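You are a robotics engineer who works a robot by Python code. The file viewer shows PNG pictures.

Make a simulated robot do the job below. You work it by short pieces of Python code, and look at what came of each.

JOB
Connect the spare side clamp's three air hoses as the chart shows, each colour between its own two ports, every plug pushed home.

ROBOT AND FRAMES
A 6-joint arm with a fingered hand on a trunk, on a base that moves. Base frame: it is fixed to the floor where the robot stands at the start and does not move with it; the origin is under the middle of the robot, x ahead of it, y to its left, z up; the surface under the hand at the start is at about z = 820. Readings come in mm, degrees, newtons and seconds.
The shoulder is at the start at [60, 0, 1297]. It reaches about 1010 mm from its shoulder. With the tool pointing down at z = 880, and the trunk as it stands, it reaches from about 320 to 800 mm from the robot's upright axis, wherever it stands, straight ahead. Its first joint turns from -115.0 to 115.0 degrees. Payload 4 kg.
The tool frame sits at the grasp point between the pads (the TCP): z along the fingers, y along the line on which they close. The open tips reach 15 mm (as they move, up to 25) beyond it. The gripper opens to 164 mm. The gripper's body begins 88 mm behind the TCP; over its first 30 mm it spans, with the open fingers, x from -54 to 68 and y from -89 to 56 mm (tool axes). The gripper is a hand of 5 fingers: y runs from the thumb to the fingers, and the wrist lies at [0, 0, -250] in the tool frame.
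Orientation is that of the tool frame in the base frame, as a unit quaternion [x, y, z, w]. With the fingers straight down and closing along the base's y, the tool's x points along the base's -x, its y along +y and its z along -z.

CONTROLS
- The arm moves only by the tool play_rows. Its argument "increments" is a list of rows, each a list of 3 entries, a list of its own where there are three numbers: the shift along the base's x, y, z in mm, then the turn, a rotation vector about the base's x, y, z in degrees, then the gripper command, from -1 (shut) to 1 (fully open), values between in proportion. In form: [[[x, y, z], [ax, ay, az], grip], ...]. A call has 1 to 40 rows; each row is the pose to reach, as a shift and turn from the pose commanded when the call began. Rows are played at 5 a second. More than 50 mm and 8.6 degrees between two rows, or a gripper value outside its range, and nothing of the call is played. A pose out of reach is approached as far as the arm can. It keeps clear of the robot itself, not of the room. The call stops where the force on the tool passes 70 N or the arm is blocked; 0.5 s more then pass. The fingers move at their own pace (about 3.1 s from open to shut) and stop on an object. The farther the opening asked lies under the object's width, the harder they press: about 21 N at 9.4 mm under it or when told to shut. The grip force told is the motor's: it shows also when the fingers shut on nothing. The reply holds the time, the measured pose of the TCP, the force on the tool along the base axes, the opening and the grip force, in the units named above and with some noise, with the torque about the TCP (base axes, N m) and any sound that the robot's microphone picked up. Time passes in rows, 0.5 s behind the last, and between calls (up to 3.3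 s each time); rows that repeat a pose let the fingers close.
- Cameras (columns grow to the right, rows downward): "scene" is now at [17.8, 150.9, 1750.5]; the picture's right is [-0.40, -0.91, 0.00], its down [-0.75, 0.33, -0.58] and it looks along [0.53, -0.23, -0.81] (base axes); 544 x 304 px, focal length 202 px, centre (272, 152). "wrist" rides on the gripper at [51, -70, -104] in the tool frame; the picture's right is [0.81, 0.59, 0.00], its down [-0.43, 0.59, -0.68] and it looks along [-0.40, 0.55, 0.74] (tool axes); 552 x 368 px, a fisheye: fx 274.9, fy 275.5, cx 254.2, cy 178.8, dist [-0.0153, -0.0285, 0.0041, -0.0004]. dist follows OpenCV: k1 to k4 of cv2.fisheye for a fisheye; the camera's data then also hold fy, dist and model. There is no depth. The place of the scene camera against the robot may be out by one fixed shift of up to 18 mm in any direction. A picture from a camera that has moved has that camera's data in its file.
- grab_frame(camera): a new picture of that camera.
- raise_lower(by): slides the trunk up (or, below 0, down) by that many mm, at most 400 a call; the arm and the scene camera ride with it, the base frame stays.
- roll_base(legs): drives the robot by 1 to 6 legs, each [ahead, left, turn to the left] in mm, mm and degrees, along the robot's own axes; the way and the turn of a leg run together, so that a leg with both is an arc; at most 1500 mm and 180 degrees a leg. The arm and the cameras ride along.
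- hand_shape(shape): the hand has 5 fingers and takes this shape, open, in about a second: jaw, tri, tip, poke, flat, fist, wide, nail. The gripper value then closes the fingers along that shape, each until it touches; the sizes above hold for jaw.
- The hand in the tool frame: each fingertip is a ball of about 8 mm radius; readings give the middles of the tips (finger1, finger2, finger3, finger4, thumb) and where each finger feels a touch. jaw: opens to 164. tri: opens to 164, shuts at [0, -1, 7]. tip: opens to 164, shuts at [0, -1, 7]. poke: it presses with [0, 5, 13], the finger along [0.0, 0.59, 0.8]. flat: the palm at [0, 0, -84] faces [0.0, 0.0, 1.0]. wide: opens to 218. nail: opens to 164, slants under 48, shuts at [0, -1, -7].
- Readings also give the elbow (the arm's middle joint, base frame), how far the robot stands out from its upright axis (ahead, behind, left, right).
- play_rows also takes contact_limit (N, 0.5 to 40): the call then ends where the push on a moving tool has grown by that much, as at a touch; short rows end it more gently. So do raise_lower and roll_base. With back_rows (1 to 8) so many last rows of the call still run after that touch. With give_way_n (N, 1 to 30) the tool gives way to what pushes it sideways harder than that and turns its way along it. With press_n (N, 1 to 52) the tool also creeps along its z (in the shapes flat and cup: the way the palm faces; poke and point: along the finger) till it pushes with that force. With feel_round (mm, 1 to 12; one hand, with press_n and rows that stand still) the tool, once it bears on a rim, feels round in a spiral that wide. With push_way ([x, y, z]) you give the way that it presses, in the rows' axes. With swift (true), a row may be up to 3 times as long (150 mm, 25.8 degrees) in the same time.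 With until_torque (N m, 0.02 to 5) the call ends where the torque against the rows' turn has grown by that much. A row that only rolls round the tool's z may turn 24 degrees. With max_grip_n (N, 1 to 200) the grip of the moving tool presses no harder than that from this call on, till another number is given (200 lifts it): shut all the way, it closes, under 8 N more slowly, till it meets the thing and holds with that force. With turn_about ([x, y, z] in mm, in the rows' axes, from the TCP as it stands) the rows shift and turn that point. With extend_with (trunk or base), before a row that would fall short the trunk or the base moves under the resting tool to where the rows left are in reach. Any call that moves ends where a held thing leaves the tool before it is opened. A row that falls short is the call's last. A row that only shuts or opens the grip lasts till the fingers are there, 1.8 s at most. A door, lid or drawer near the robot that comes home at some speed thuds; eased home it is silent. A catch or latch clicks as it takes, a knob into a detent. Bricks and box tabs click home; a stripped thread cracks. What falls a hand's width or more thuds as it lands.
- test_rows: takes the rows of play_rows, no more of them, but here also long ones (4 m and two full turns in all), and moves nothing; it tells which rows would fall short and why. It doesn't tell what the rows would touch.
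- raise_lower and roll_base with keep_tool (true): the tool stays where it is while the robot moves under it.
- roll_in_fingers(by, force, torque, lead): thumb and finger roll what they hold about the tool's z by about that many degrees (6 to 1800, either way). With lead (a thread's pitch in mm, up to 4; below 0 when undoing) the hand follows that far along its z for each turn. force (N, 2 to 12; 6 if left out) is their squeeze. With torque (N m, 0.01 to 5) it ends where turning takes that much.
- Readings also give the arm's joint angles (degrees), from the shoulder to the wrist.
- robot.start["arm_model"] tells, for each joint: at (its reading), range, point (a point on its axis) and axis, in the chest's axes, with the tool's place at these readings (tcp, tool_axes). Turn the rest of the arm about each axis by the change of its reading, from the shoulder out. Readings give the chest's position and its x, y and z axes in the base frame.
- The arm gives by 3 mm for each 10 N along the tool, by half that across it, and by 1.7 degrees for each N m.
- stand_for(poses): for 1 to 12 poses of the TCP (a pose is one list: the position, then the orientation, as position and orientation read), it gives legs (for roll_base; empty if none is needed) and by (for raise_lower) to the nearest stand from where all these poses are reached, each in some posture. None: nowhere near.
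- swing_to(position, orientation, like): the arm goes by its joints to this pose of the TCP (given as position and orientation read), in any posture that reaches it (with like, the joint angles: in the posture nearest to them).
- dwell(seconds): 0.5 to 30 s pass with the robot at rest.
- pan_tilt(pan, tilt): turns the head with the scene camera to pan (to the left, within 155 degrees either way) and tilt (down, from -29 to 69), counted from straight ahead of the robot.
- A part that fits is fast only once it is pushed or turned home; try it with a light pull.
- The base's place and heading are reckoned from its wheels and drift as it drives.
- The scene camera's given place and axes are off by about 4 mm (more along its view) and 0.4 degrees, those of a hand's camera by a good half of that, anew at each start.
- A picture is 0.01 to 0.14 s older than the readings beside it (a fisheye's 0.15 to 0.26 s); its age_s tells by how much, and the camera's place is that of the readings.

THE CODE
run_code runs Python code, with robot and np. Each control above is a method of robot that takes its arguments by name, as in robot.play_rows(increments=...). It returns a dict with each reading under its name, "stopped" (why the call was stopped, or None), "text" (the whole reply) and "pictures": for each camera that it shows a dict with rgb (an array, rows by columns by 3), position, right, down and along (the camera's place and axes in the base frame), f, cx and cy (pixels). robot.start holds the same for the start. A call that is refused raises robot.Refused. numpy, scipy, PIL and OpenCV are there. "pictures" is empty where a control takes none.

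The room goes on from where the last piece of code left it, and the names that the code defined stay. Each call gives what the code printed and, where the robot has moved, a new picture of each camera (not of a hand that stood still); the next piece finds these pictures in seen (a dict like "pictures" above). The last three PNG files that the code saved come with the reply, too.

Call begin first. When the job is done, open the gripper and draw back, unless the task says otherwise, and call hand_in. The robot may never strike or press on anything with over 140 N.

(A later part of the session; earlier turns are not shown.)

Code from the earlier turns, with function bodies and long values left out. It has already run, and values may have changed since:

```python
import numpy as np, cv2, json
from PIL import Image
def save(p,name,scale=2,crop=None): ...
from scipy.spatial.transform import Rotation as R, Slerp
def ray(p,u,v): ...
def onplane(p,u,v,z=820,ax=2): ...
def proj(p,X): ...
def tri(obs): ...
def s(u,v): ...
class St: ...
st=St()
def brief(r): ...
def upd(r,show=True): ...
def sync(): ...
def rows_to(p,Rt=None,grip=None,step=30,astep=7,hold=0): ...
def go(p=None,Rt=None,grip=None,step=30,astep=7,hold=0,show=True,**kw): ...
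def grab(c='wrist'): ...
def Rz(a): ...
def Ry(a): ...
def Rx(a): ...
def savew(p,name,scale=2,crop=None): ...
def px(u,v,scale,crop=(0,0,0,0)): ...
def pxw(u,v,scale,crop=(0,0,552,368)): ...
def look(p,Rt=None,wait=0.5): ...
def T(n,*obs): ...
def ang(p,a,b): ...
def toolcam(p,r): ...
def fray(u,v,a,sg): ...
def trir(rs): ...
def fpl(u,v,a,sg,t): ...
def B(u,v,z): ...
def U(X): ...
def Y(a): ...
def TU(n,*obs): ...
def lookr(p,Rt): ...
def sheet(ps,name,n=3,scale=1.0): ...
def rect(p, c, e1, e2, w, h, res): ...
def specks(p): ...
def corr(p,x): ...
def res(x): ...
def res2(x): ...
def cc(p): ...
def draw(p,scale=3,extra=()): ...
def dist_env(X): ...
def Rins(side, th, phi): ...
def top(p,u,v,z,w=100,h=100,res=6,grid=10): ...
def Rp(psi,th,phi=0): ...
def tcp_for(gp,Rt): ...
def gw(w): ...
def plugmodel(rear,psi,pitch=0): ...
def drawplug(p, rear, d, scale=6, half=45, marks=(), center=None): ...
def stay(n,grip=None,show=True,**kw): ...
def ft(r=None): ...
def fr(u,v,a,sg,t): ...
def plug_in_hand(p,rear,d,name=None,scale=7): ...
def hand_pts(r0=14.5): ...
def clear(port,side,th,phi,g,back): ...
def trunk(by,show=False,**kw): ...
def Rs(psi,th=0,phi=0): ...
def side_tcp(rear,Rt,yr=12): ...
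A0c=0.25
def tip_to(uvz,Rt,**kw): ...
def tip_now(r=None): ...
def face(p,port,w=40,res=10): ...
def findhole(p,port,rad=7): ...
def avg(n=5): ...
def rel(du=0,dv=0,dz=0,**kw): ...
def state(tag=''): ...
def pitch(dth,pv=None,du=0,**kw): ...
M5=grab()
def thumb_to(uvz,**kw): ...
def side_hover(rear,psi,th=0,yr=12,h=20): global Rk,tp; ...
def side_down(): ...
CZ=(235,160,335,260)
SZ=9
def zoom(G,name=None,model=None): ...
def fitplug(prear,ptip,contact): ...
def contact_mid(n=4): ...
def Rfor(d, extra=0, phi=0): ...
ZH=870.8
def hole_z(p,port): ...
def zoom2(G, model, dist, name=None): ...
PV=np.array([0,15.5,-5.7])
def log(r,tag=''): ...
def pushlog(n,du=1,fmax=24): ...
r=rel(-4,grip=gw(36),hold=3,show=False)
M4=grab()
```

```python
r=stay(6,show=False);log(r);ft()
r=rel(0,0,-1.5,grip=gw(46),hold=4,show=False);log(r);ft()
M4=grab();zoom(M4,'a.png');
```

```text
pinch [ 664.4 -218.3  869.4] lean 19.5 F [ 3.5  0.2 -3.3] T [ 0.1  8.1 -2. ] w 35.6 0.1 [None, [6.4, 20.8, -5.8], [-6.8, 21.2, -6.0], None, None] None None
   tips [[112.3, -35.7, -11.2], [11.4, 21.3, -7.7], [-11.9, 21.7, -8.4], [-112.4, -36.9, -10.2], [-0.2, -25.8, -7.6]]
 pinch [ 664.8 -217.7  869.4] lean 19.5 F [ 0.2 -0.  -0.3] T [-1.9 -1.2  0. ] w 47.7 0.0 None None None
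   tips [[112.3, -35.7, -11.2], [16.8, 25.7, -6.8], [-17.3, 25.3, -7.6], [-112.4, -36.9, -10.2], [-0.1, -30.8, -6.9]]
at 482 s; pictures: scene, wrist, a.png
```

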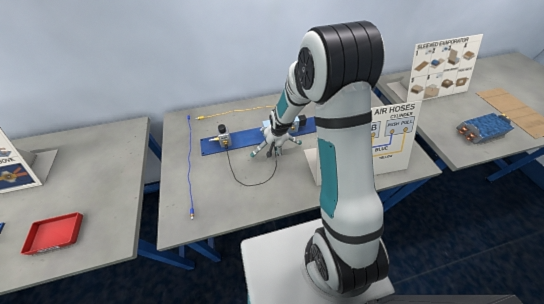

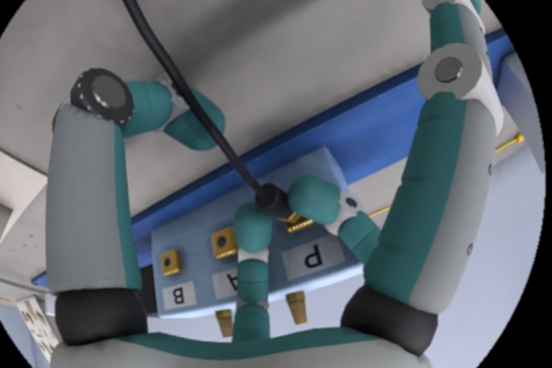

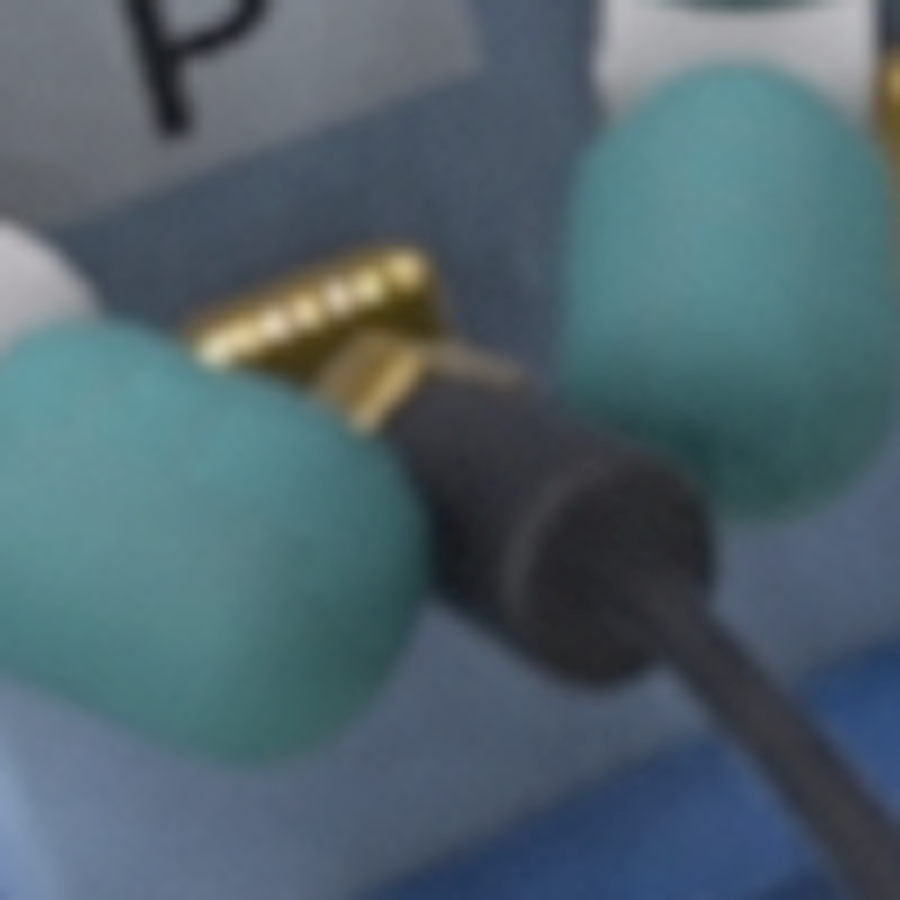

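```python
def rear_from(G,pix,z=ZH):
    return U(onplane(cc(G),*pxw(*pix,SZ,CZ),z=z))
Xr=rear_from(M4,(612,572));print(Xr,st.R.inv().apply(B(*Xr)-np.array(st.r['position'])))
p_,q_,f_=avg(4);st.p,st.R=p_,q_
FK=np.array([0,16.,-7.5])
def fork_to(uvz,Rt,**kw): return go(B(*uvz)-Rt.apply(FK),Rt,**kw)
Rk=Rs(A0c,10)
r=fork_to([Xr[0]-10,Xr[1],ZH],Rk,step=2,astep=2,hold=2,show=False);log(r)
r=rel(0,grip=gw(12),hold=6,show=False);log(r);ft()
M4=grab();zoom(M4,'a.png');
```

```text
[ 663.8 -219.6  870.8] [-1.8 15.  -7.2]
 pinch [ 652.  -219.8  868.3] lean 10.0 F [ 0.  -0.7  0.1] T [-0.2  2.   2. ] w 47.8 0.1 None None None
 pinch [ 652.5 -219.8  868.2] lean 10.0 F [0.8 0.3 0.1] T [0.8 2.1 0. ] w 16.5 5.7 None None None
   tips [[89.3, -29.2, 4.7], [8.7, 12.3, -8.6], [-9.0, 10.3, -8.5], [-92.7, -30.2, 3.6], [-0.2, -14.9, -9.2]]
at 488 s; pictures: scene, wrist, a.png
```

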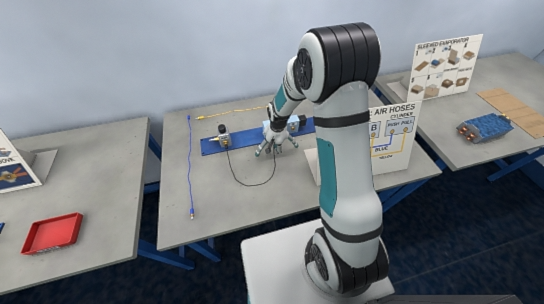

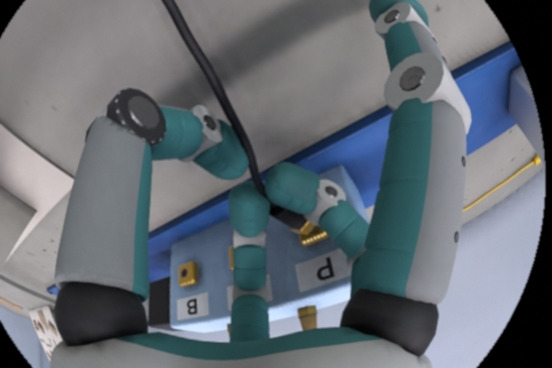

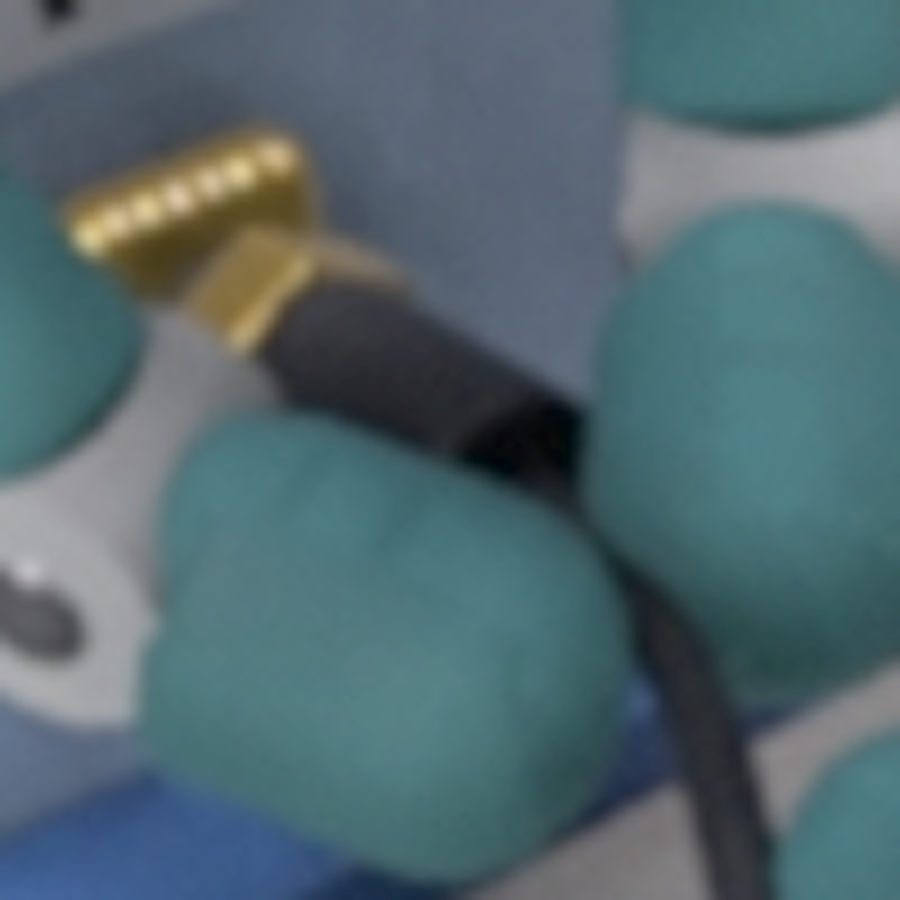

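```python
r=rel(0,0,0.7,grip=gw(20),hold=5,show=False);log(r);ft()
pushlog(16,1,20)
M4=grab();zoom(M4,'a.png');ft()
```

```text
pinch [ 652.5 -221.3  870.2] lean 10.0 F [ 0.1  0.1 -0.1] T [-0.1  1.  -4. ] w 20.6 0.0 None None None
   tips [[112.7, -37.6, -11.3], [11.2, 14.6, -8.2], [-10.1, 14.8, -7.2], [-112.0, -36.2, -9.8], [-0.2, -19.4, -6.7]]
0 pinch [ 652.2 -220.3  868.9] lean 10.0 F [-0.5  0.2 -0.3] T [-2.3  2.7  2. ] w 20.3 0.0 None None None
1 pinch [ 654.  -219.7  870.1] lean 10.0 F [-0.1  0.3  0.1] T [ 0.4 -3.   2. ] w 20.3 0.0 None None None
2 pinch [ 654.4 -219.7  870.1] lean 10.0 F [-0.2 -0.   0.2] T [-2.5  3.7  1. ] w 20.7 0.2 [None, [6.4, 21.0, -7.1], None, None, None] None None
3 pinch [ 655.8 -219.2  870. ] lean 10.0 F [-2.3  0.4 -0.2] T [-3.5 -4.4  1. ] w 20.0 0.1 [None, [7.4, 20.3, -6.7], [-6.9, 19.6, -5.6], None, None] None None
4 pinch [ 656.4 -219.4  869.8] lean 10.0 F [-3.6  0.2 -0.1] T [ 1.5 -3.9  1. ] w 19.9 0.0 [None, [6.3, 20.1, -6.4], [-7.2, 19.7, -6.0], None, None] None None
5 pinch [ 656.4 -220.6  868.3] lean 10.0 F [-4.9 -0.1  0.2] T [-2.5 -4.3  4. ] w 19.4 0.0 [None, [6.6, 18.7, -7.1], [-7.6, 20.0, -7.1], None, None] None None
6 pinch [ 656.7 -219.6  869.5] lean 9.8 F [-6.3 -0.3  0.2] T [-3.5 -4.4  0. ] w 20.2 0.0 [None, [7.0, 19.3, -6.4], [-6.8, 19.2, -7.1], None, None] None None
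7 pinch [ 657.1 -220.   869.7] lean 9.8 F [-7.3  0.6 -0. ] T [ 3.2 -9.7  2. ] w 19.5 0.2 [None, [7.6, 19.1, -7.6], [-7.1, 18.4, -6.0], None, None] None None
8 pinch [ 659.2 -220.4  869.4] lean 9.8 F [-8.7  0.5  0.2] T [-0.2 -7.1 -1. ] w 19.3 0.0 [None, [7.3, 18.8, -6.5], [-6.8, 18.6, -7.5], None, None] None None
9 pinch [ 659.4 -220.4  869.1] lean 9.9 F [-9.3 -0.1  0.1] T [ 5.8 -6.4  2. ] w 20.1 0.1 [None, [7.1, 18.6, -8.0], [-6.8, 18.9, -7.8], None, None] None None
10 pinch [ 659.2 -219.4  868.5] lean 9.8 F [-11.2   0.5  -0.1] T [ -0.6 -12.2  -1. ] w 19.8 0.1 [None, [7.3, 18.1, -7.0], [-6.5, 18.5, -7.0], None, None] None None
11 pinch [ 659.3 -219.5  869. ] lean 9.8 F [-11.9   0.8  -0.3] T [ -2.6 -12.4  -1. ] w 19.8 0.1 [None, [6.7, 17.8, -7.5], [-7.0, 18.8, -7.0], None, None] None None
12 pinch [ 659.7 -219.7  868.5] lean 9.8 F [-13.3   0.9  -0.2] T [  0.5 -13.   -1. ] w 20.8 0.1 [None, [6.6, 17.9, -6.6], [-6.5, 17.7, -7.5], None, None] None None
13 pinch [ 660.2 -219.6  868.3] lean 9.8 F [-14.5   0.2   0.3] T [ -3.9 -18.6   5. ] w 18.9 0.1 [None, [7.0, 17.8, -6.8], [-7.0, 17.7, -5.8], None, None] None None
14 pinch [ 662.2 -219.8  868.6] lean 9.8 F [-12.4   0.4  -0.2] T [  0.2 -10.    2. ] w 20.5 0.0 [None, [6.0, 19.5, -6.7], [-6.7, 19.4, -6.3], None, None] snap None
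['heard: snap']
   tips [[112.7, -37.6, -11.3], [11.1, 15.2, -7.5], [-11.5, 15.3, -7.0], [-112.0, -36.2, -9.8], [-0.3, -18.1, -8.2]]
at 503 s; pictures: scene, wrist, a.png
```

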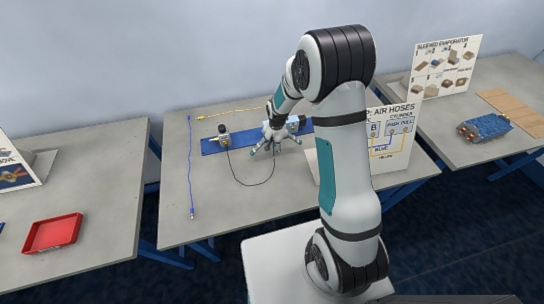

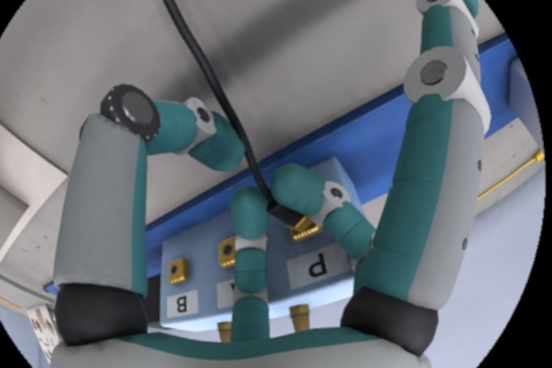

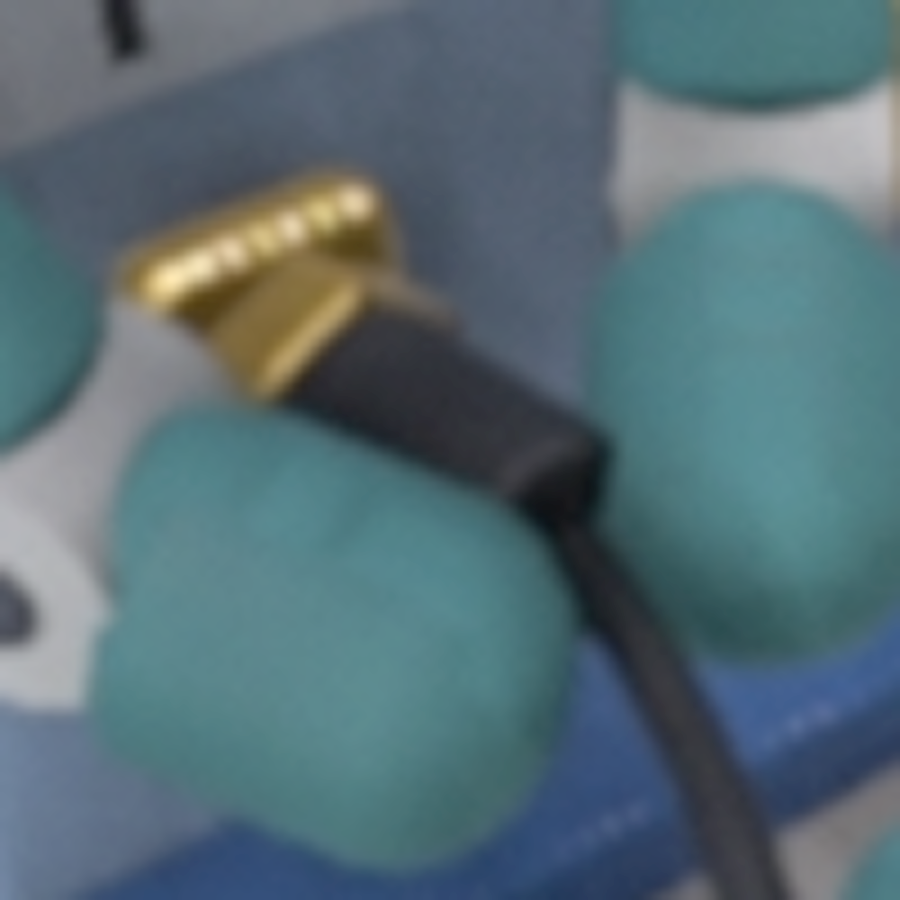

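```python
pushlog(4,1,17)
r=rel(-22,step=3,hold=1,show=False);log(r)
r=rel(-10,-4,0,grip=gw(70),step=2,hold=4,show=False);log(r)
M4=grab();savew(M4,'a.png',2)
r=rel(-5,-8,50,step=5,hold=1,show=False);log(r)
M5=grab();savew(M5,'b.png',2)
```

```text
0 pinch [ 662.7 -219.9  868.1] lean 9.8 F [-12.1   1.1   0.2] T [ -0.2 -15.1   3. ] w 20.5 0.1 [None, [7.7, 18.7, -7.2], [-6.4, 18.8, -6.8], None, None] None None
1 pinch [ 665.4 -218.9  868.4] lean 9.8 F [-12.6   2.1   0.2] T [-1.1 -8.2  4. ] w 20.6 0.1 [None, [7.4, 17.9, -6.6], [-6.8, 18.1, -7.1], None, None] None None
2 pinch [ 665.7 -218.9  868.6] lean 9.8 F [-12.8   1.9  -0.7] T [ -2.8 -10.4   4. ] w 19.6 0.0 [None, [7.4, 17.9, -7.1], [-6.9, 17.6, -7.4], None, None] None None
3 pinch [ 662.9 -218.6  868.7] lean 9.7 F [-14.    2.6  -0.8] T [ -1.3 -14.3   4. ] w 19.6 0.1 [None, [7.1, 17.6, -6.8], [-7.4, 17.4, -7.3], None, None] None None
Traceback (most recent call last):
  File "code72", line 2, in <module>
    r=rel(-22,step=3,hold=1,show=False);log(r)
                                        ~~~^^^
  File "code66", line 3, in log
    F=U(r['mean force']);p=U(np.array(r['position'])+R.from_quat(r['orientation']).apply(PV))
        ~^^^^^^^^^^^^^^
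KeyError: 'mean force'
at 508 s; pictures: scene, wrist
```

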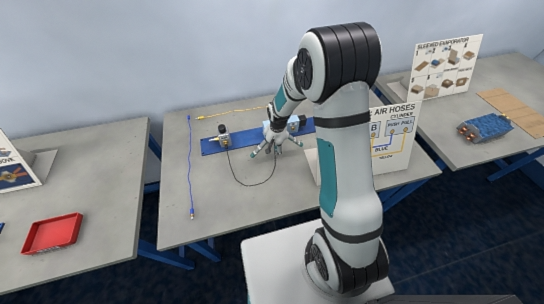

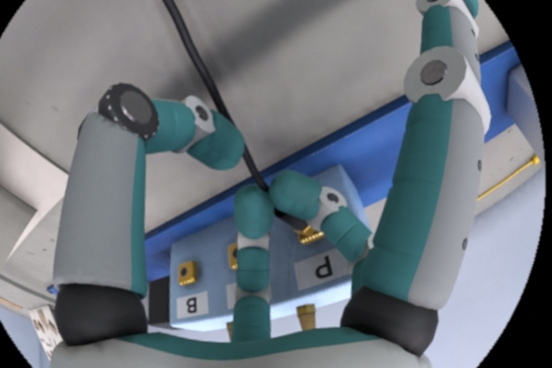

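```python
def log(r,tag=''):
    F=U(r.get('mean force',r['force']));p=U(np.array(r['position'])+R.from_quat(r['orientation']).apply(PV))
    zt=U(R.from_quat(r['orientation']).apply([0,0,-1]))
    print(tag,'pinch',p,'lean',round(np.degrees(np.arcsin(-zt[0])),1),'F',F,'T',U(r['torque'])*100,'w',r['gripper_width'],r['finger_force'],r.get('touch'),r.get('heard'),r['stopped'])
    return F
r=stay(3,show=False);log(r);ft()
r=rel(16,step=2,hold=2,show=False);log(r)
pushlog(12,1,20)
M4=grab();zoom(M4,'a.png');ft()
```

```text
pinch [ 649.1 -219.9  869.4] lean 9.9 F [0.7 0.1 0.1] T [ 3.1 -0.6  2. ] w 21.1 0.0 None None None
   tips [[112.7, -37.6, -11.3], [9.7, 13.8, -8.2], [-11.5, 15.2, -8.3], [-112.0, -36.2, -9.8], [0.3, -18.2, -8.1]]
 pinch [ 664.1 -219.9  870.3] lean 9.9 F [-3.6  0.9  0.6] T [ 3.6 -4.6  5. ] w 19.5 0.1 [None, [6.3, 17.7, -5.4], [-5.7, 17.8, -5.5], None, None] None None
0 pinch [ 664.1 -219.5  869.9] lean 10.0 F [-6.3  0.7  0.7] T [ 0.9 -7.9  4. ] w 19.6 0.1 [None, [6.9, 18.1, -5.4], [-6.0, 17.9, -6.5], None, None] None None
1 pinch [ 663.6 -219.1  868.5] lean 10.0 F [-8.4  1.   1. ] T [ -1.8 -10.3   9. ] w 20.1 0.0 [None, [6.7, 17.7, -7.1], [-5.9, 19.9, -7.3], None, None] None None
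2 pinch [ 663.7 -218.9  868.5] lean 9.8 F [-10.8   1.8   1.7] T [ -2.6 -12.4  10. ] w 19.9 0.1 [None, [6.6, 18.1, -5.9], [-6.2, 18.1, -6.7], None, None] None None
3 pinch [ 663.9 -218.7  868.4] lean 9.8 F [-12.3   1.7   1.6] T [ -1.1 -16.2   7. ] w 19.9 0.0 [None, [6.6, 17.7, -5.9], [-6.4, 17.2, -6.6], None, None] None None
4 pinch [ 664.1 -219.4  868.4] lean 9.9 F [-14.5   2.2   2. ] T [ -3.1 -16.5  12. ] w 19.3 0.1 [None, [5.6, 17.9, -6.0], [-6.0, 17.7, -6.8], None, None] None None
5 pinch [ 664.1 -219.4  868.4] lean 9.9 F [-14.9   2.6   2.9] T [ -3.  -17.5   8. ] w 19.3 0.1 [None, [6.1, 18.0, -6.0], [-5.5, 17.5, -7.0], None, None] None None
6 pinch [ 664.2 -219.5  868.6] lean 9.8 F [-17.2   2.5   2. ] T [ -4.7 -19.7  16. ] w 19.8 0.0 [None, [7.0, 19.6, -5.8], [-5.0, 18.3, -6.4], None, None] None None
7 pinch [ 664.4 -219.1  868.3] lean 9.8 F [-19.4   1.9   2.5] T [ -1.4 -22.3  10. ] w 19.6 0.1 [None, [7.0, 18.3, -6.5], [-6.1, 18.0, -6.9], None, None] None None
8 pinch [ 664.5 -219.   868.6] lean 9.8 F [-20.7   2.1   1.7] T [ -2.3 -23.4   7. ] w 20.0 0.1 [None, [6.9, 17.9, -6.2], [-5.6, 17.7, -7.0], None, None] None None
[]
   tips [[112.7, -37.6, -11.3], [11.1, 13.7, -7.2], [-11.2, 14.1, -8.3], [-112.0, -36.2, -9.8], [-0.8, -17.7, -7.4]]
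at 519 s; pictures: scene, wrist, a.png
```

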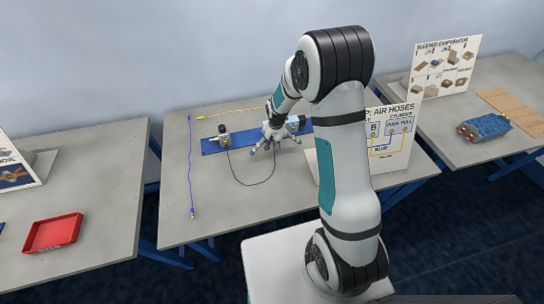

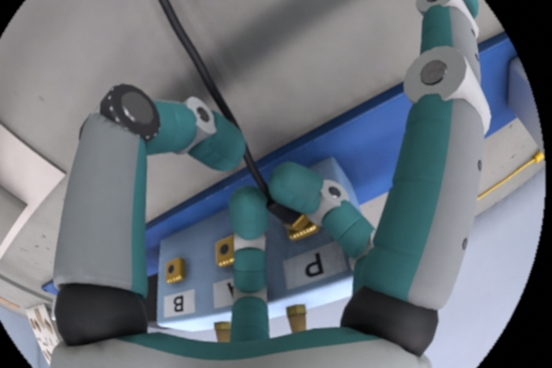

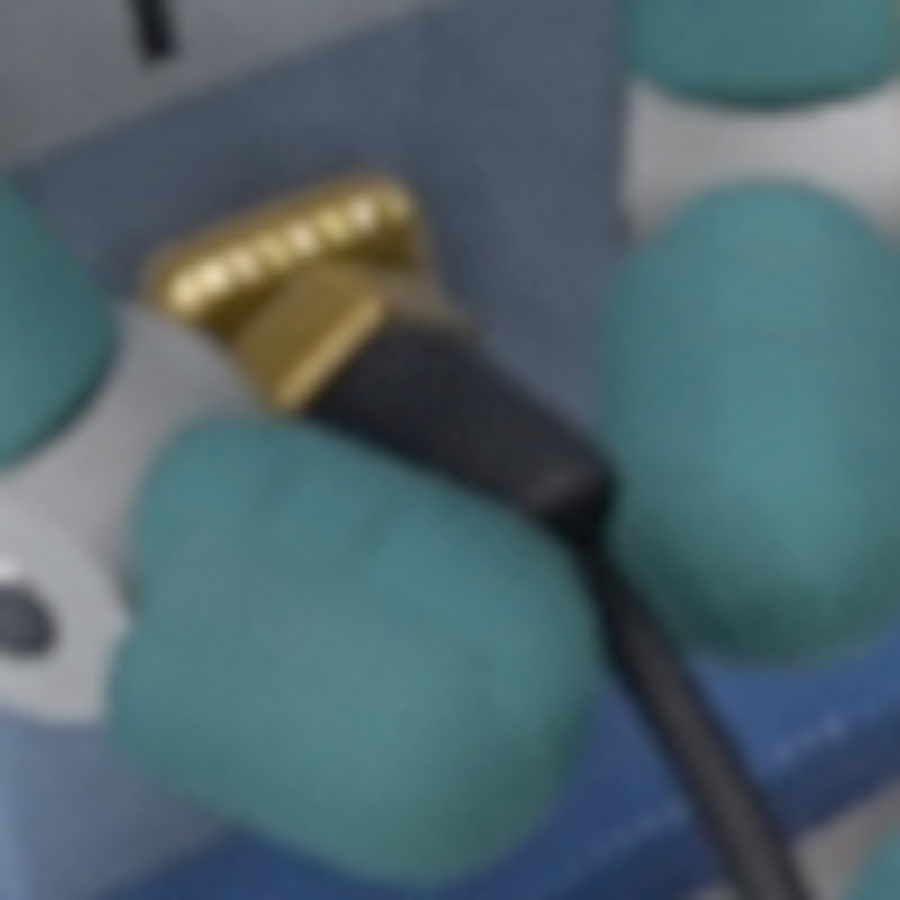

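```python
r=rel(-25,step=3,hold=2,show=False);log(r)
r=rel(-10,-4,0,grip=gw(70),step=2,hold=4,show=False);log(r)
M4=grab()
r=rel(-5,-8,50,step=5,hold=2,show=False);log(r)
M5=grab();sheet([M4,M5],'b.png',2,1.3)
```

```text
pinch [ 648.7 -221.1  869.9] lean 9.9 F [0.3 1.8 0.4] T [-1.2  1.9 -2. ] w 19.4 0.2 None None None
 pinch [ 638.8 -224.3  869.5] lean 10.0 F [ 0.1  0.  -0.2] T [ 0.1 -1.   1. ] w 69.9 0.0 None None None
 pinch [ 633.1 -232.7  918.9] lean 10.0 F [-0.   0.1 -0.2] T [-4.8 -1.6 -2. ] w 69.9 0.1 None None None
at 527 s; pictures: scene, wrist, b.png
```

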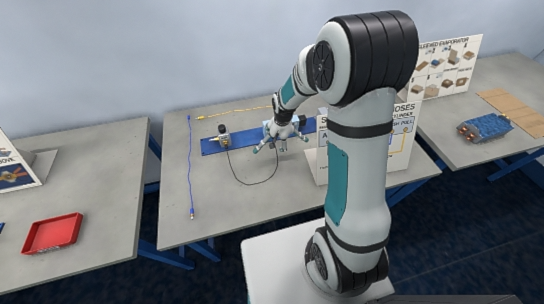

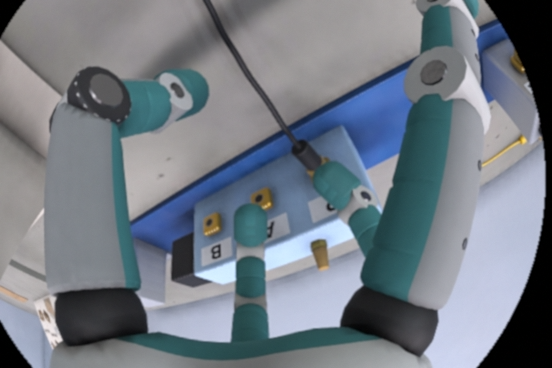

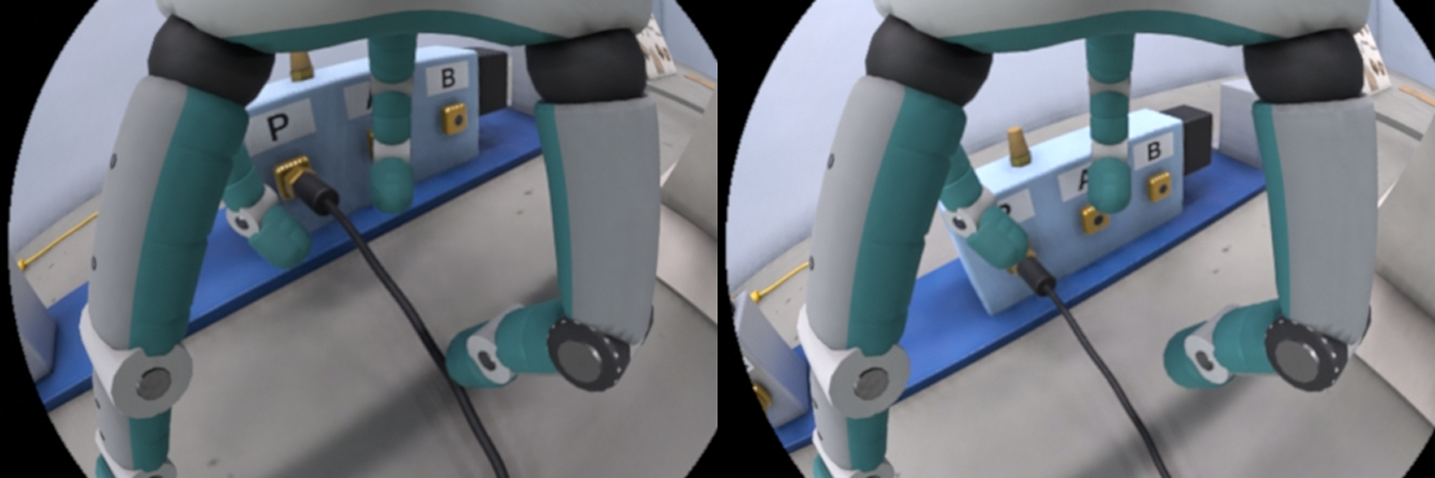

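```python
go(B(640,-200,975),Y(-60),grip=1,hold=3,show=False)
go(B(670,-215,965),Y(-100),show=False)
N1=look(B(690,-215,962),Y(-144))
go(B(680,-120,985),Y(-144),show=False)
N2=look(B(690,-5,975),Y(-144))
Image.fromarray(np.hstack([top(N1,682,-219,870.8,50,60,12,5),top(N2,682,-4,870.8,50,60,12,5)])).save('a.png');brief(st.r)
```

```text
time:535.0 | position:[690.7, -86.7, 976.6] | orientation:[0.968, 0.25, -0.001, 0.004] | force:[0.9, 0.1, 0.2] | torque:[0.02, -0.02, -0.02] | gripper_width:164.0 | finger_force:0.1 | stopped:None
at 535 s; pictures: scene, wrist, a.png
```

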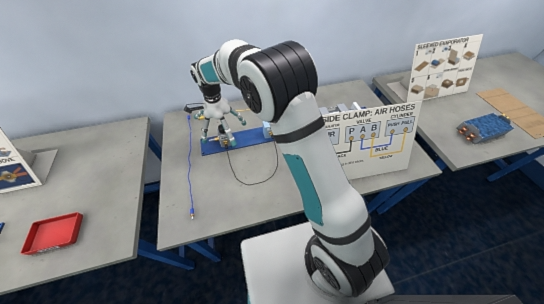

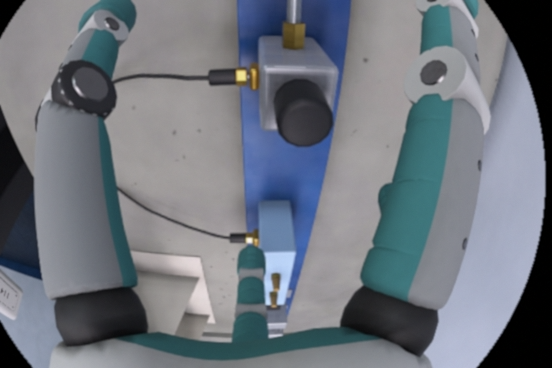

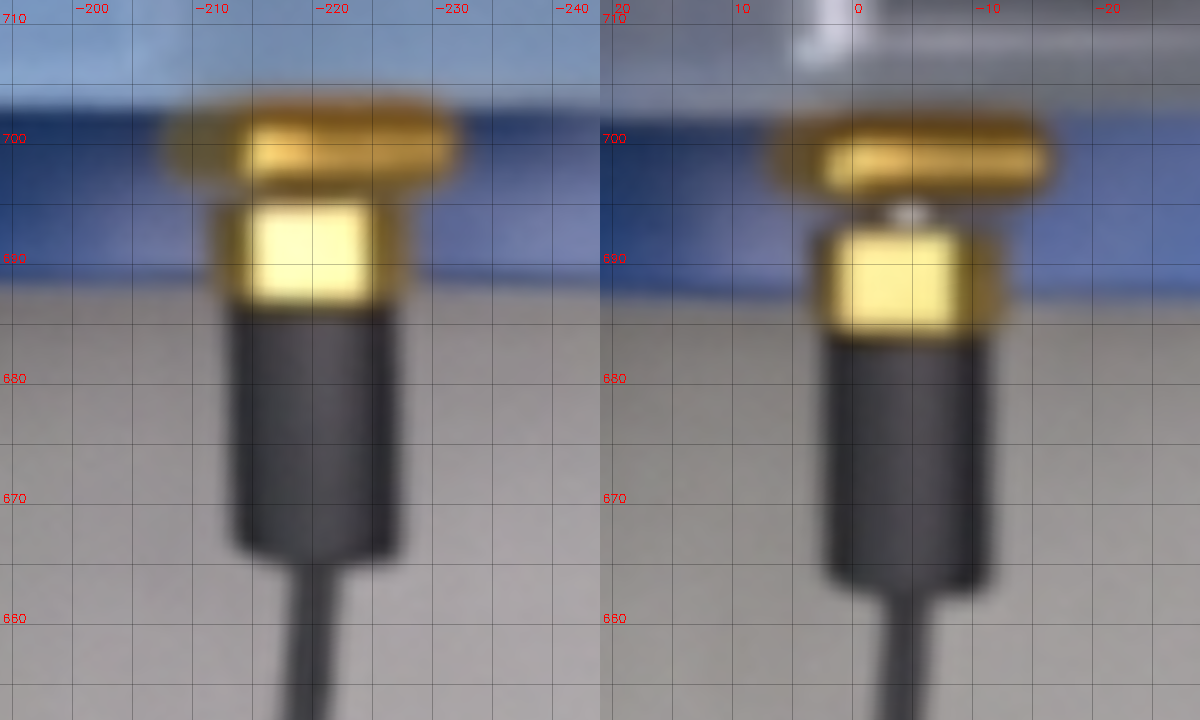

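```python
Rk=Rs(A0c,10)
go(B(640,-5,970),Y(-90),grip=gw(46),hold=4,show=False)
p_,q_,f_=avg(4);st.p,st.R=p_,q_
fork_to([650,-4,900],Rk,step=10,astep=4,hold=2,show=False)
r=fork_to([650,-4,ZH+0.5],Rk,step=3,hold=2,show=False);log(r)
r=rel(0,grip=gw(21),hold=6,show=False);log(r);ft()
M4=grab();zoom(M4,'a.png');
```

```text
pinch [650.   -4.1 869.4] lean 9.9 F [ 0.3 -0.3 -0.1] T [-2.1  0.8 -4. ] w 47.5 0.1 None None None
 pinch [649.8  -3.9 869.3] lean 9.9 F [ 0.1 -0.1 -0.1] T [-1.3  2.9  1. ] w 20.7 0.1 None None None
   tips [[113.3, -36.0, -10.0], [11.6, 15.4, -6.2], [-11.5, 15.0, -7.7], [-112.2, -36.4, -10.8], [-0.3, -18.3, -7.1]]
at 547 s; pictures: scene, wrist, a.png
```

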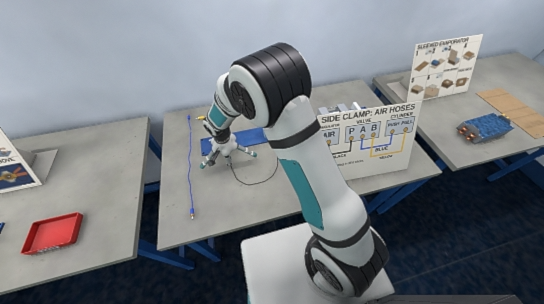

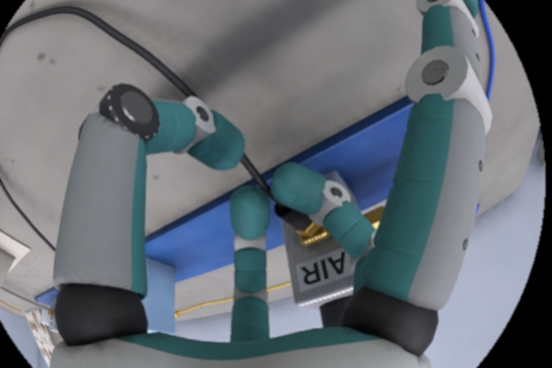

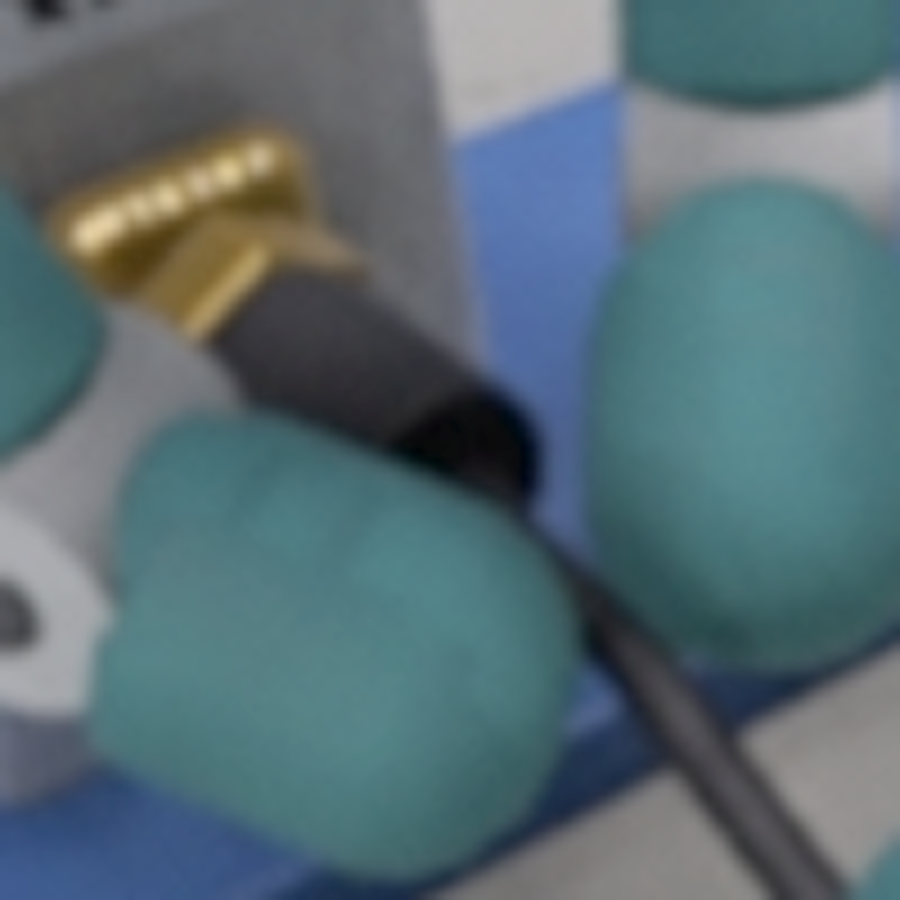

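```python
def pushlog(n,du=1,fmax=21):
    for i in range(n):
        r=rel(du,hold=2,show=False);F=log(r,i)
        if np.linalg.norm(F)>fmax or r['stopped']: break
r=rel(5,step=2,hold=2,show=False);log(r)
pushlog(20,1.2,21)
M4=grab();zoom(M4,'b.png')
r=rel(-25,step=3,hold=2,show=False);log(r)
r=rel(-5,0,0,grip=gw(60),step=2,hold=4,show=False);log(r)
r=rel(-5,0,50,step=6,hold=1,show=False)
go(B(650,-5,985),Y(-100),grip=1,hold=3,show=False)
N2=look(B(690,-5,975),Y(-144))
Image.fromarray(top(N2,682,-4,870.8,50,60,12,5)).save('a.png')
```

```text
pinch [655.3  -3.5 868.9] lean 9.9 F [ 0.2 -0.4  0.3] T [-0.4  3.  -3. ] w 20.7 0.0 None None None
0 pinch [656.   -4.7 869. ] lean 9.9 F [-0.5 -0.2 -0. ] T [ 0.4 -3.  -4. ] w 20.7 0.0 None None None
1 pinch [657.9  -4.4 868.6] lean 9.8 F [-0.6  0.2  0.4] T [1.4 5.2 3. ] w 20.7 0.1 [None, [7.7, 22.2, -7.4], None, None, None] None None
2 pinch [659.2  -3.1 867.4] lean 9.9 F [-0.3  0.5  0.4] T [ 0.1 -1.   2. ] w 20.5 0.0 [None, [6.8, 20.8, -5.7], None, None, None] None None
3 pinch [659.3  -3.8 868.1] lean 9.9 F [-1.3  0.2 -0.2] T [ 0.1 -1.   3. ] w 21.1 0.1 [None, [6.8, 21.0, -6.2], None, None, None] None None
4 pinch [661.   -3.5 869.8] lean 9.9 F [-2.5  1.2 -0.5] T [-2.  -0.2  4. ] w 20.9 0.0 [None, [6.6, 19.3, -6.4], [-6.2, 19.7, -6.2], None, None] None None
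5 pinch [660.   -4.7 868.9] lean 9.8 F [-4.1  1.2  0.3] T [-1.8 -2.2  2. ] w 21.6 0.1 [None, [6.9, 19.1, -6.8], [-6.4, 19.6, -6.2], None, None] None None
6 pinch [660.1  -3.9 868.5] lean 9.8 F [-6.2  0.8  0.1] T [-0.4 -5.1  8. ] w 21.2 0.1 [None, [6.8, 19.7, -6.9], [-6.4, 19.5, -6.3], None, None] None None
7 pinch [660.3  -3.7 868.3] lean 9.8 F [-7.6  0.8  0.5] T [-0.9 -9.2  5. ] w 21.6 0.0 [None, [7.3, 19.7, -6.2], [-6.3, 19.6, -6.1], None, None] None None
8 pinch [662.   -3.2 868.6] lean 9.8 F [-9.6  0.7  0.1] T [-3.  -8.4  6. ] w 21.8 0.1 [None, [7.1, 18.4, -5.7], [-5.6, 18.3, -7.3], None, None] None None
9 pinch [662.5  -3.4 868.3] lean 9.8 F [-11.3   0.9   0.5] T [ -1.7 -11.3   6. ] w 20.2 0.1 [None, [7.1, 18.7, -6.6], [-6.1, 18.6, -5.7], None, None] None None
10 pinch [662.8  -3.4 868.1] lean 9.8 F [-12.9   1.1   0.6] T [ -3.8 -10.5   4. ] w 21.4 0.0 [None, [6.6, 18.0, -5.6], [-5.6, 18.3, -6.1], None, None] None None
11 pinch [663.   -3.6 868. ] lean 9.9 F [-15.1   2.    1.1] T [ -4.3 -14.6   3. ] w 21.4 0.1 [None, [6.8, 17.6, -6.5], [-6.0, 17.7, -6.1], None, None] None None
12 pinch [664.3  -3.2 869.3] lean 9.9 F [-17.3   1.4   1.3] T [ -5.2 -15.7   4. ] w 21.1 0.1 [None, [6.4, 17.0, -7.4], [-6.1, 18.7, -6.0], None, None] None None
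13 pinch [664.6  -3.2 869.3] lean 9.9 F [-19.1   1.5   1.4] T [  2.3 -19.9   2. ] w 21.3 0.2 [None, [7.7, 17.3, -6.9], [-6.2, 16.4, -5.4], None, None] None None
14 pinch [664.6  -3.1 869.4] lean 9.9 F [-20.7   1.5   1.9] T [ -6.7 -19.9   0. ] w 20.4 0.1 [None, [8.0, 17.1, -6.4], [-5.6, 17.0, -6.3], None, None] None None
15 pinch [672.2  -2.7 870.3] lean 10.3 F [-8.3  2.1  2.7] T [  2.9 -24.8   8. ] w 22.7 0.1 [None, [6.6, 20.7, -4.0], [-7.3, 21.3, -4.5], None, None] None None
16 pinch [674.7  -2.  870. ] lean 10.3 F [-2.1  1.   1.3] T [ -0.6 -12.2   9. ] w 22.0 0.1 [None, [7.6, 15.9, -6.4], [-6.9, 16.7, -6.4], None, None] None None
17 pinch [676.1  -4.1 869.4] lean 10.2 F [0.7 1.8 2. ] T [ -2.2 -15.4   9. ] w 21.4 0.0 [None, [7.0, 15.5, -5.7], [-6.3, 15.4, -7.5], None, None] None None
18 pinch [677.3  -2.5 870.1] lean 10.2 F [-0.2  1.5  1.1] T [ -3.7 -19.6  12. ] w 20.8 0.1 [None, [6.7, 14.7, -6.5], [-7.4, 14.2, -6.8], None, None] None None
19 pinch [678.5  -3.3 869.3] lean 10.2 F [-3.6  1.8  1.5] T [ -5.6 -29.9  15. ] w 20.9 0.1 [None, [7.1, 13.8, -6.5], [-7.1, 14.0, -7.6], None, None] None None
 pinch [653.5  -4.7 869.1] lean 9.8 F [-0.3 -0.2  0.2] T [-2.2  1.8  0. ] w 21.2 0.1 [None, [6.0, 14.1, -7.6], [-7.4, 13.6, -6.4], None, None] pop None
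 pinch [648.4  -3.9 868.4] lean 9.8 F [-0.6 -0.1 -0.1] T [ 0.2 -2.   3. ] w 59.4 0.1 None None None
at 577 s; pictures: scene, wrist, b.png, a.png
```

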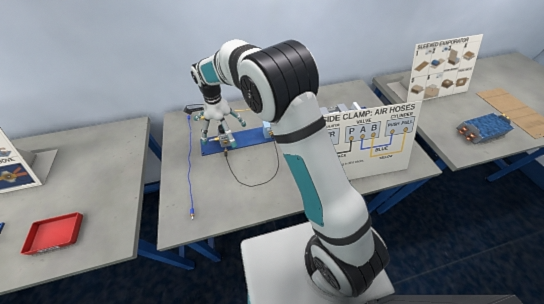

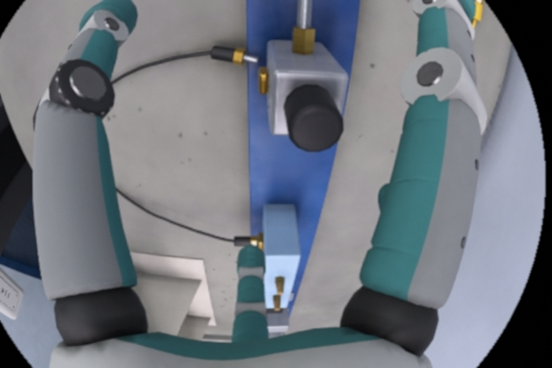

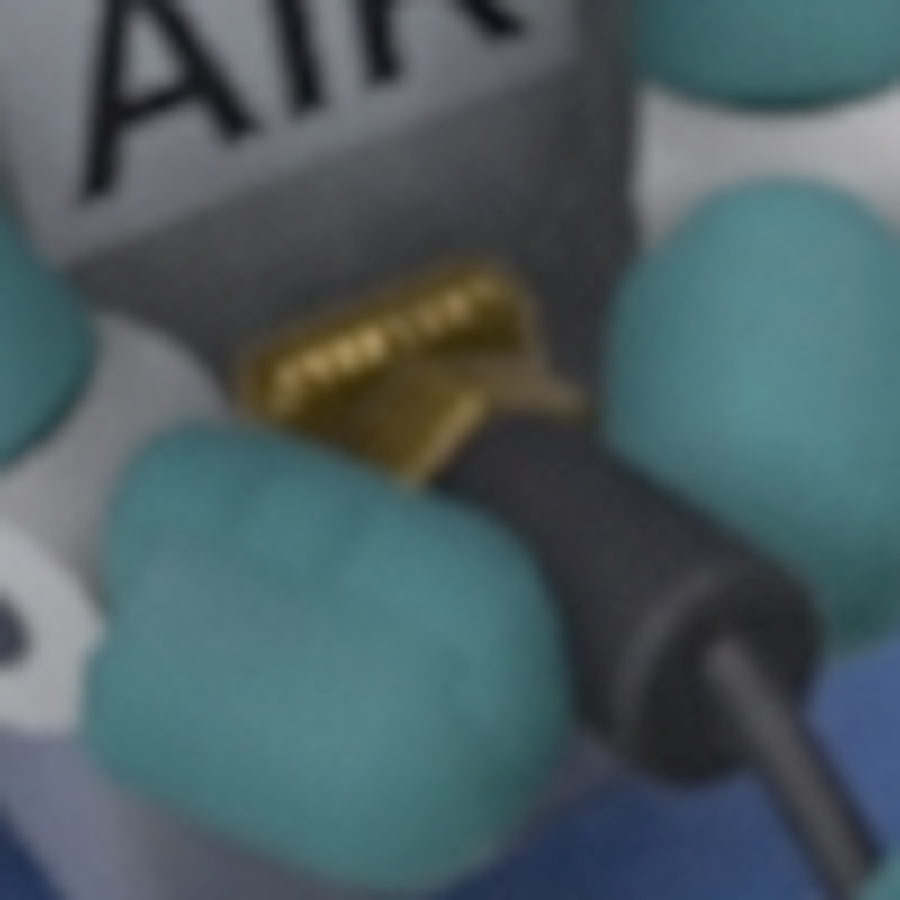

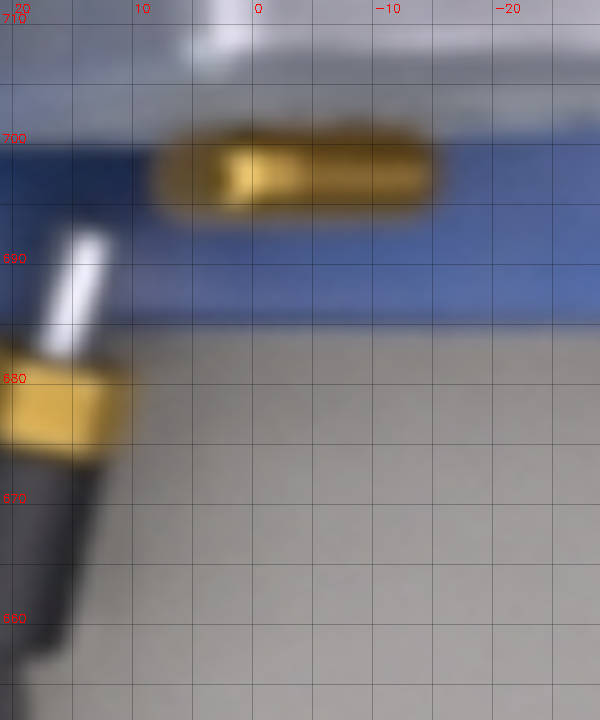

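```python
go(B(640,-5,975),Y(-90),show=False)
N2=look(B(610,-5,900),Y(-90))
Image.fromarray(top(N2,610,-15,824,140,220,4.5,10)).save('a.png');brief(st.r)
```

```text
time:580.2 | position:[604.8, -74.8, 900.8] | orientation:[0.748, 0.663, -0.001, 0.0] | force:[0.0, 0.5, -0.7] | torque:[-0.01, 0.0, 0.03] | gripper_width:163.9 | finger_force:0.0 | stopped:None
at 580 s; pictures: scene, wrist, a.png
```

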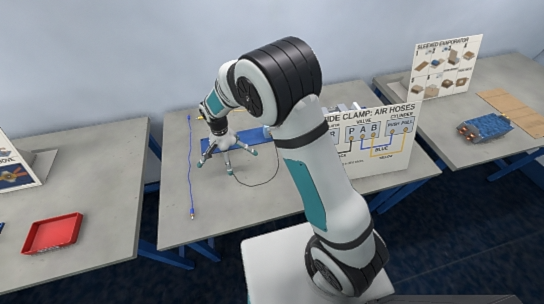

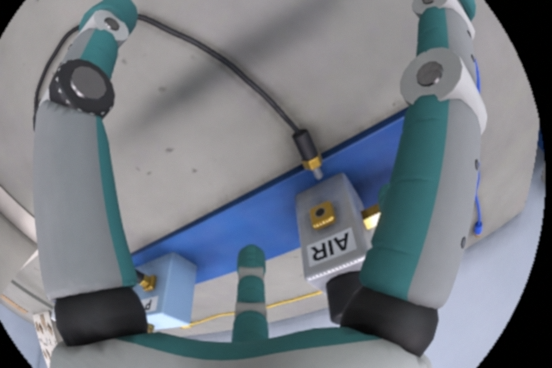

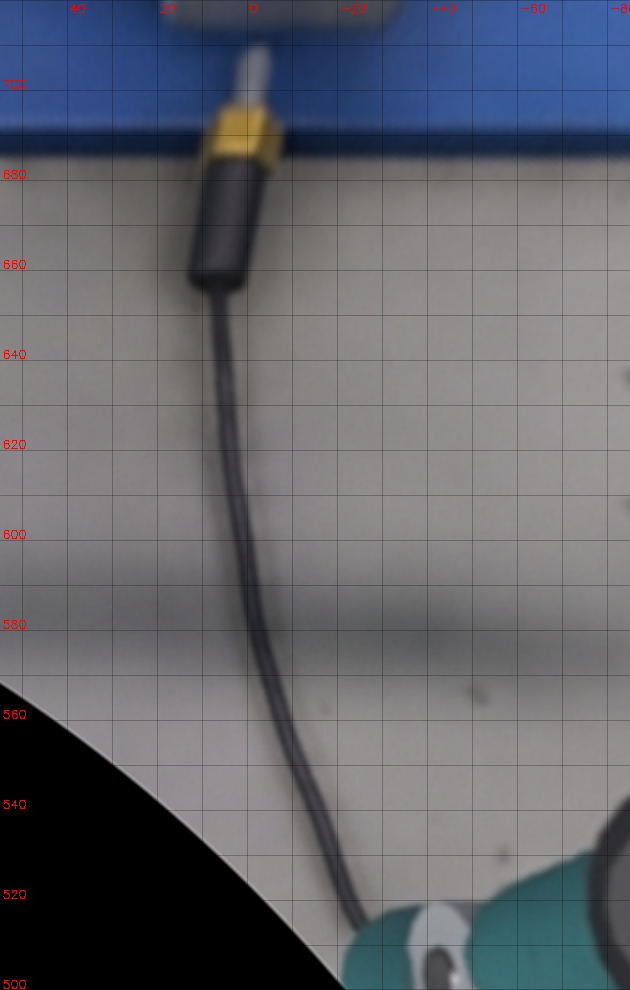

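```python
go(B(560,0,890),Y(-40),grip=gw(30),show=False)
go(B(555,-11+24,845),Y(0),hold=6,show=False)
r=go(B(555,-11+24,820),step=1.5,contact_limit=2)
r=stay(3,press_n=3);sync()
r=rel(-65,-5,0,step=4,press_n=3)
rel(0,0,40,step=6,show=False)
go(B(560,-5,890),Y(-60),grip=0.6,hold=3,show=False)
N4=look(B(590,-5,885),Y(-90))
Image.fromarray(top(N4,595,-5,827.5,80,110,8,5)).save('b.png');brief(st.r)
```

```text
time:588.7 | position:[552.2, -52.6, 823.0] | orientation:[0.06, 0.998, -0.004, -0.002] | force:[-1.2, -0.3, 0.4] | torque:[-0.05, 0.03, -0.01] | gripper_width:30.6 | finger_force:0.1 | stopped:stopped in row 17: the force on the tool changed by as much as was asked; the commanded pose now lies on the row's line, as far along as the tool got
time:589.5 | position:[554.1, -52.5, 822.0] | orientation:[0.06, 0.998, -0.005, -0.002] | force:[-1.9, -1.4, 3.1] | torque:[-0.05, 0.02, 0.0] | gripper_width:30.5 | finger_force:0.1 | stopped:None
time:593.4 | position:[487.8, -48.9, 823.3] | orientation:[0.059, 0.998, -0.004, -0.002] | force:[2.0, -1.3, 3.4] | torque:[-0.04, -0.03, 0.03] | gripper_width:30.2 | finger_force:0.1 | stopped:None
time:599.3 | position:[584.6, -73.6, 882.5] | orientation:[0.748, 0.664, -0.004, 0.001] | force:[0.7, -0.8, 0.0] | torque:[0.02, -0.01, 0.01] | gripper_width:128.7 | finger_force:0.1 | stopped:None
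at 599 s; pictures: scene, wrist, b.png
```

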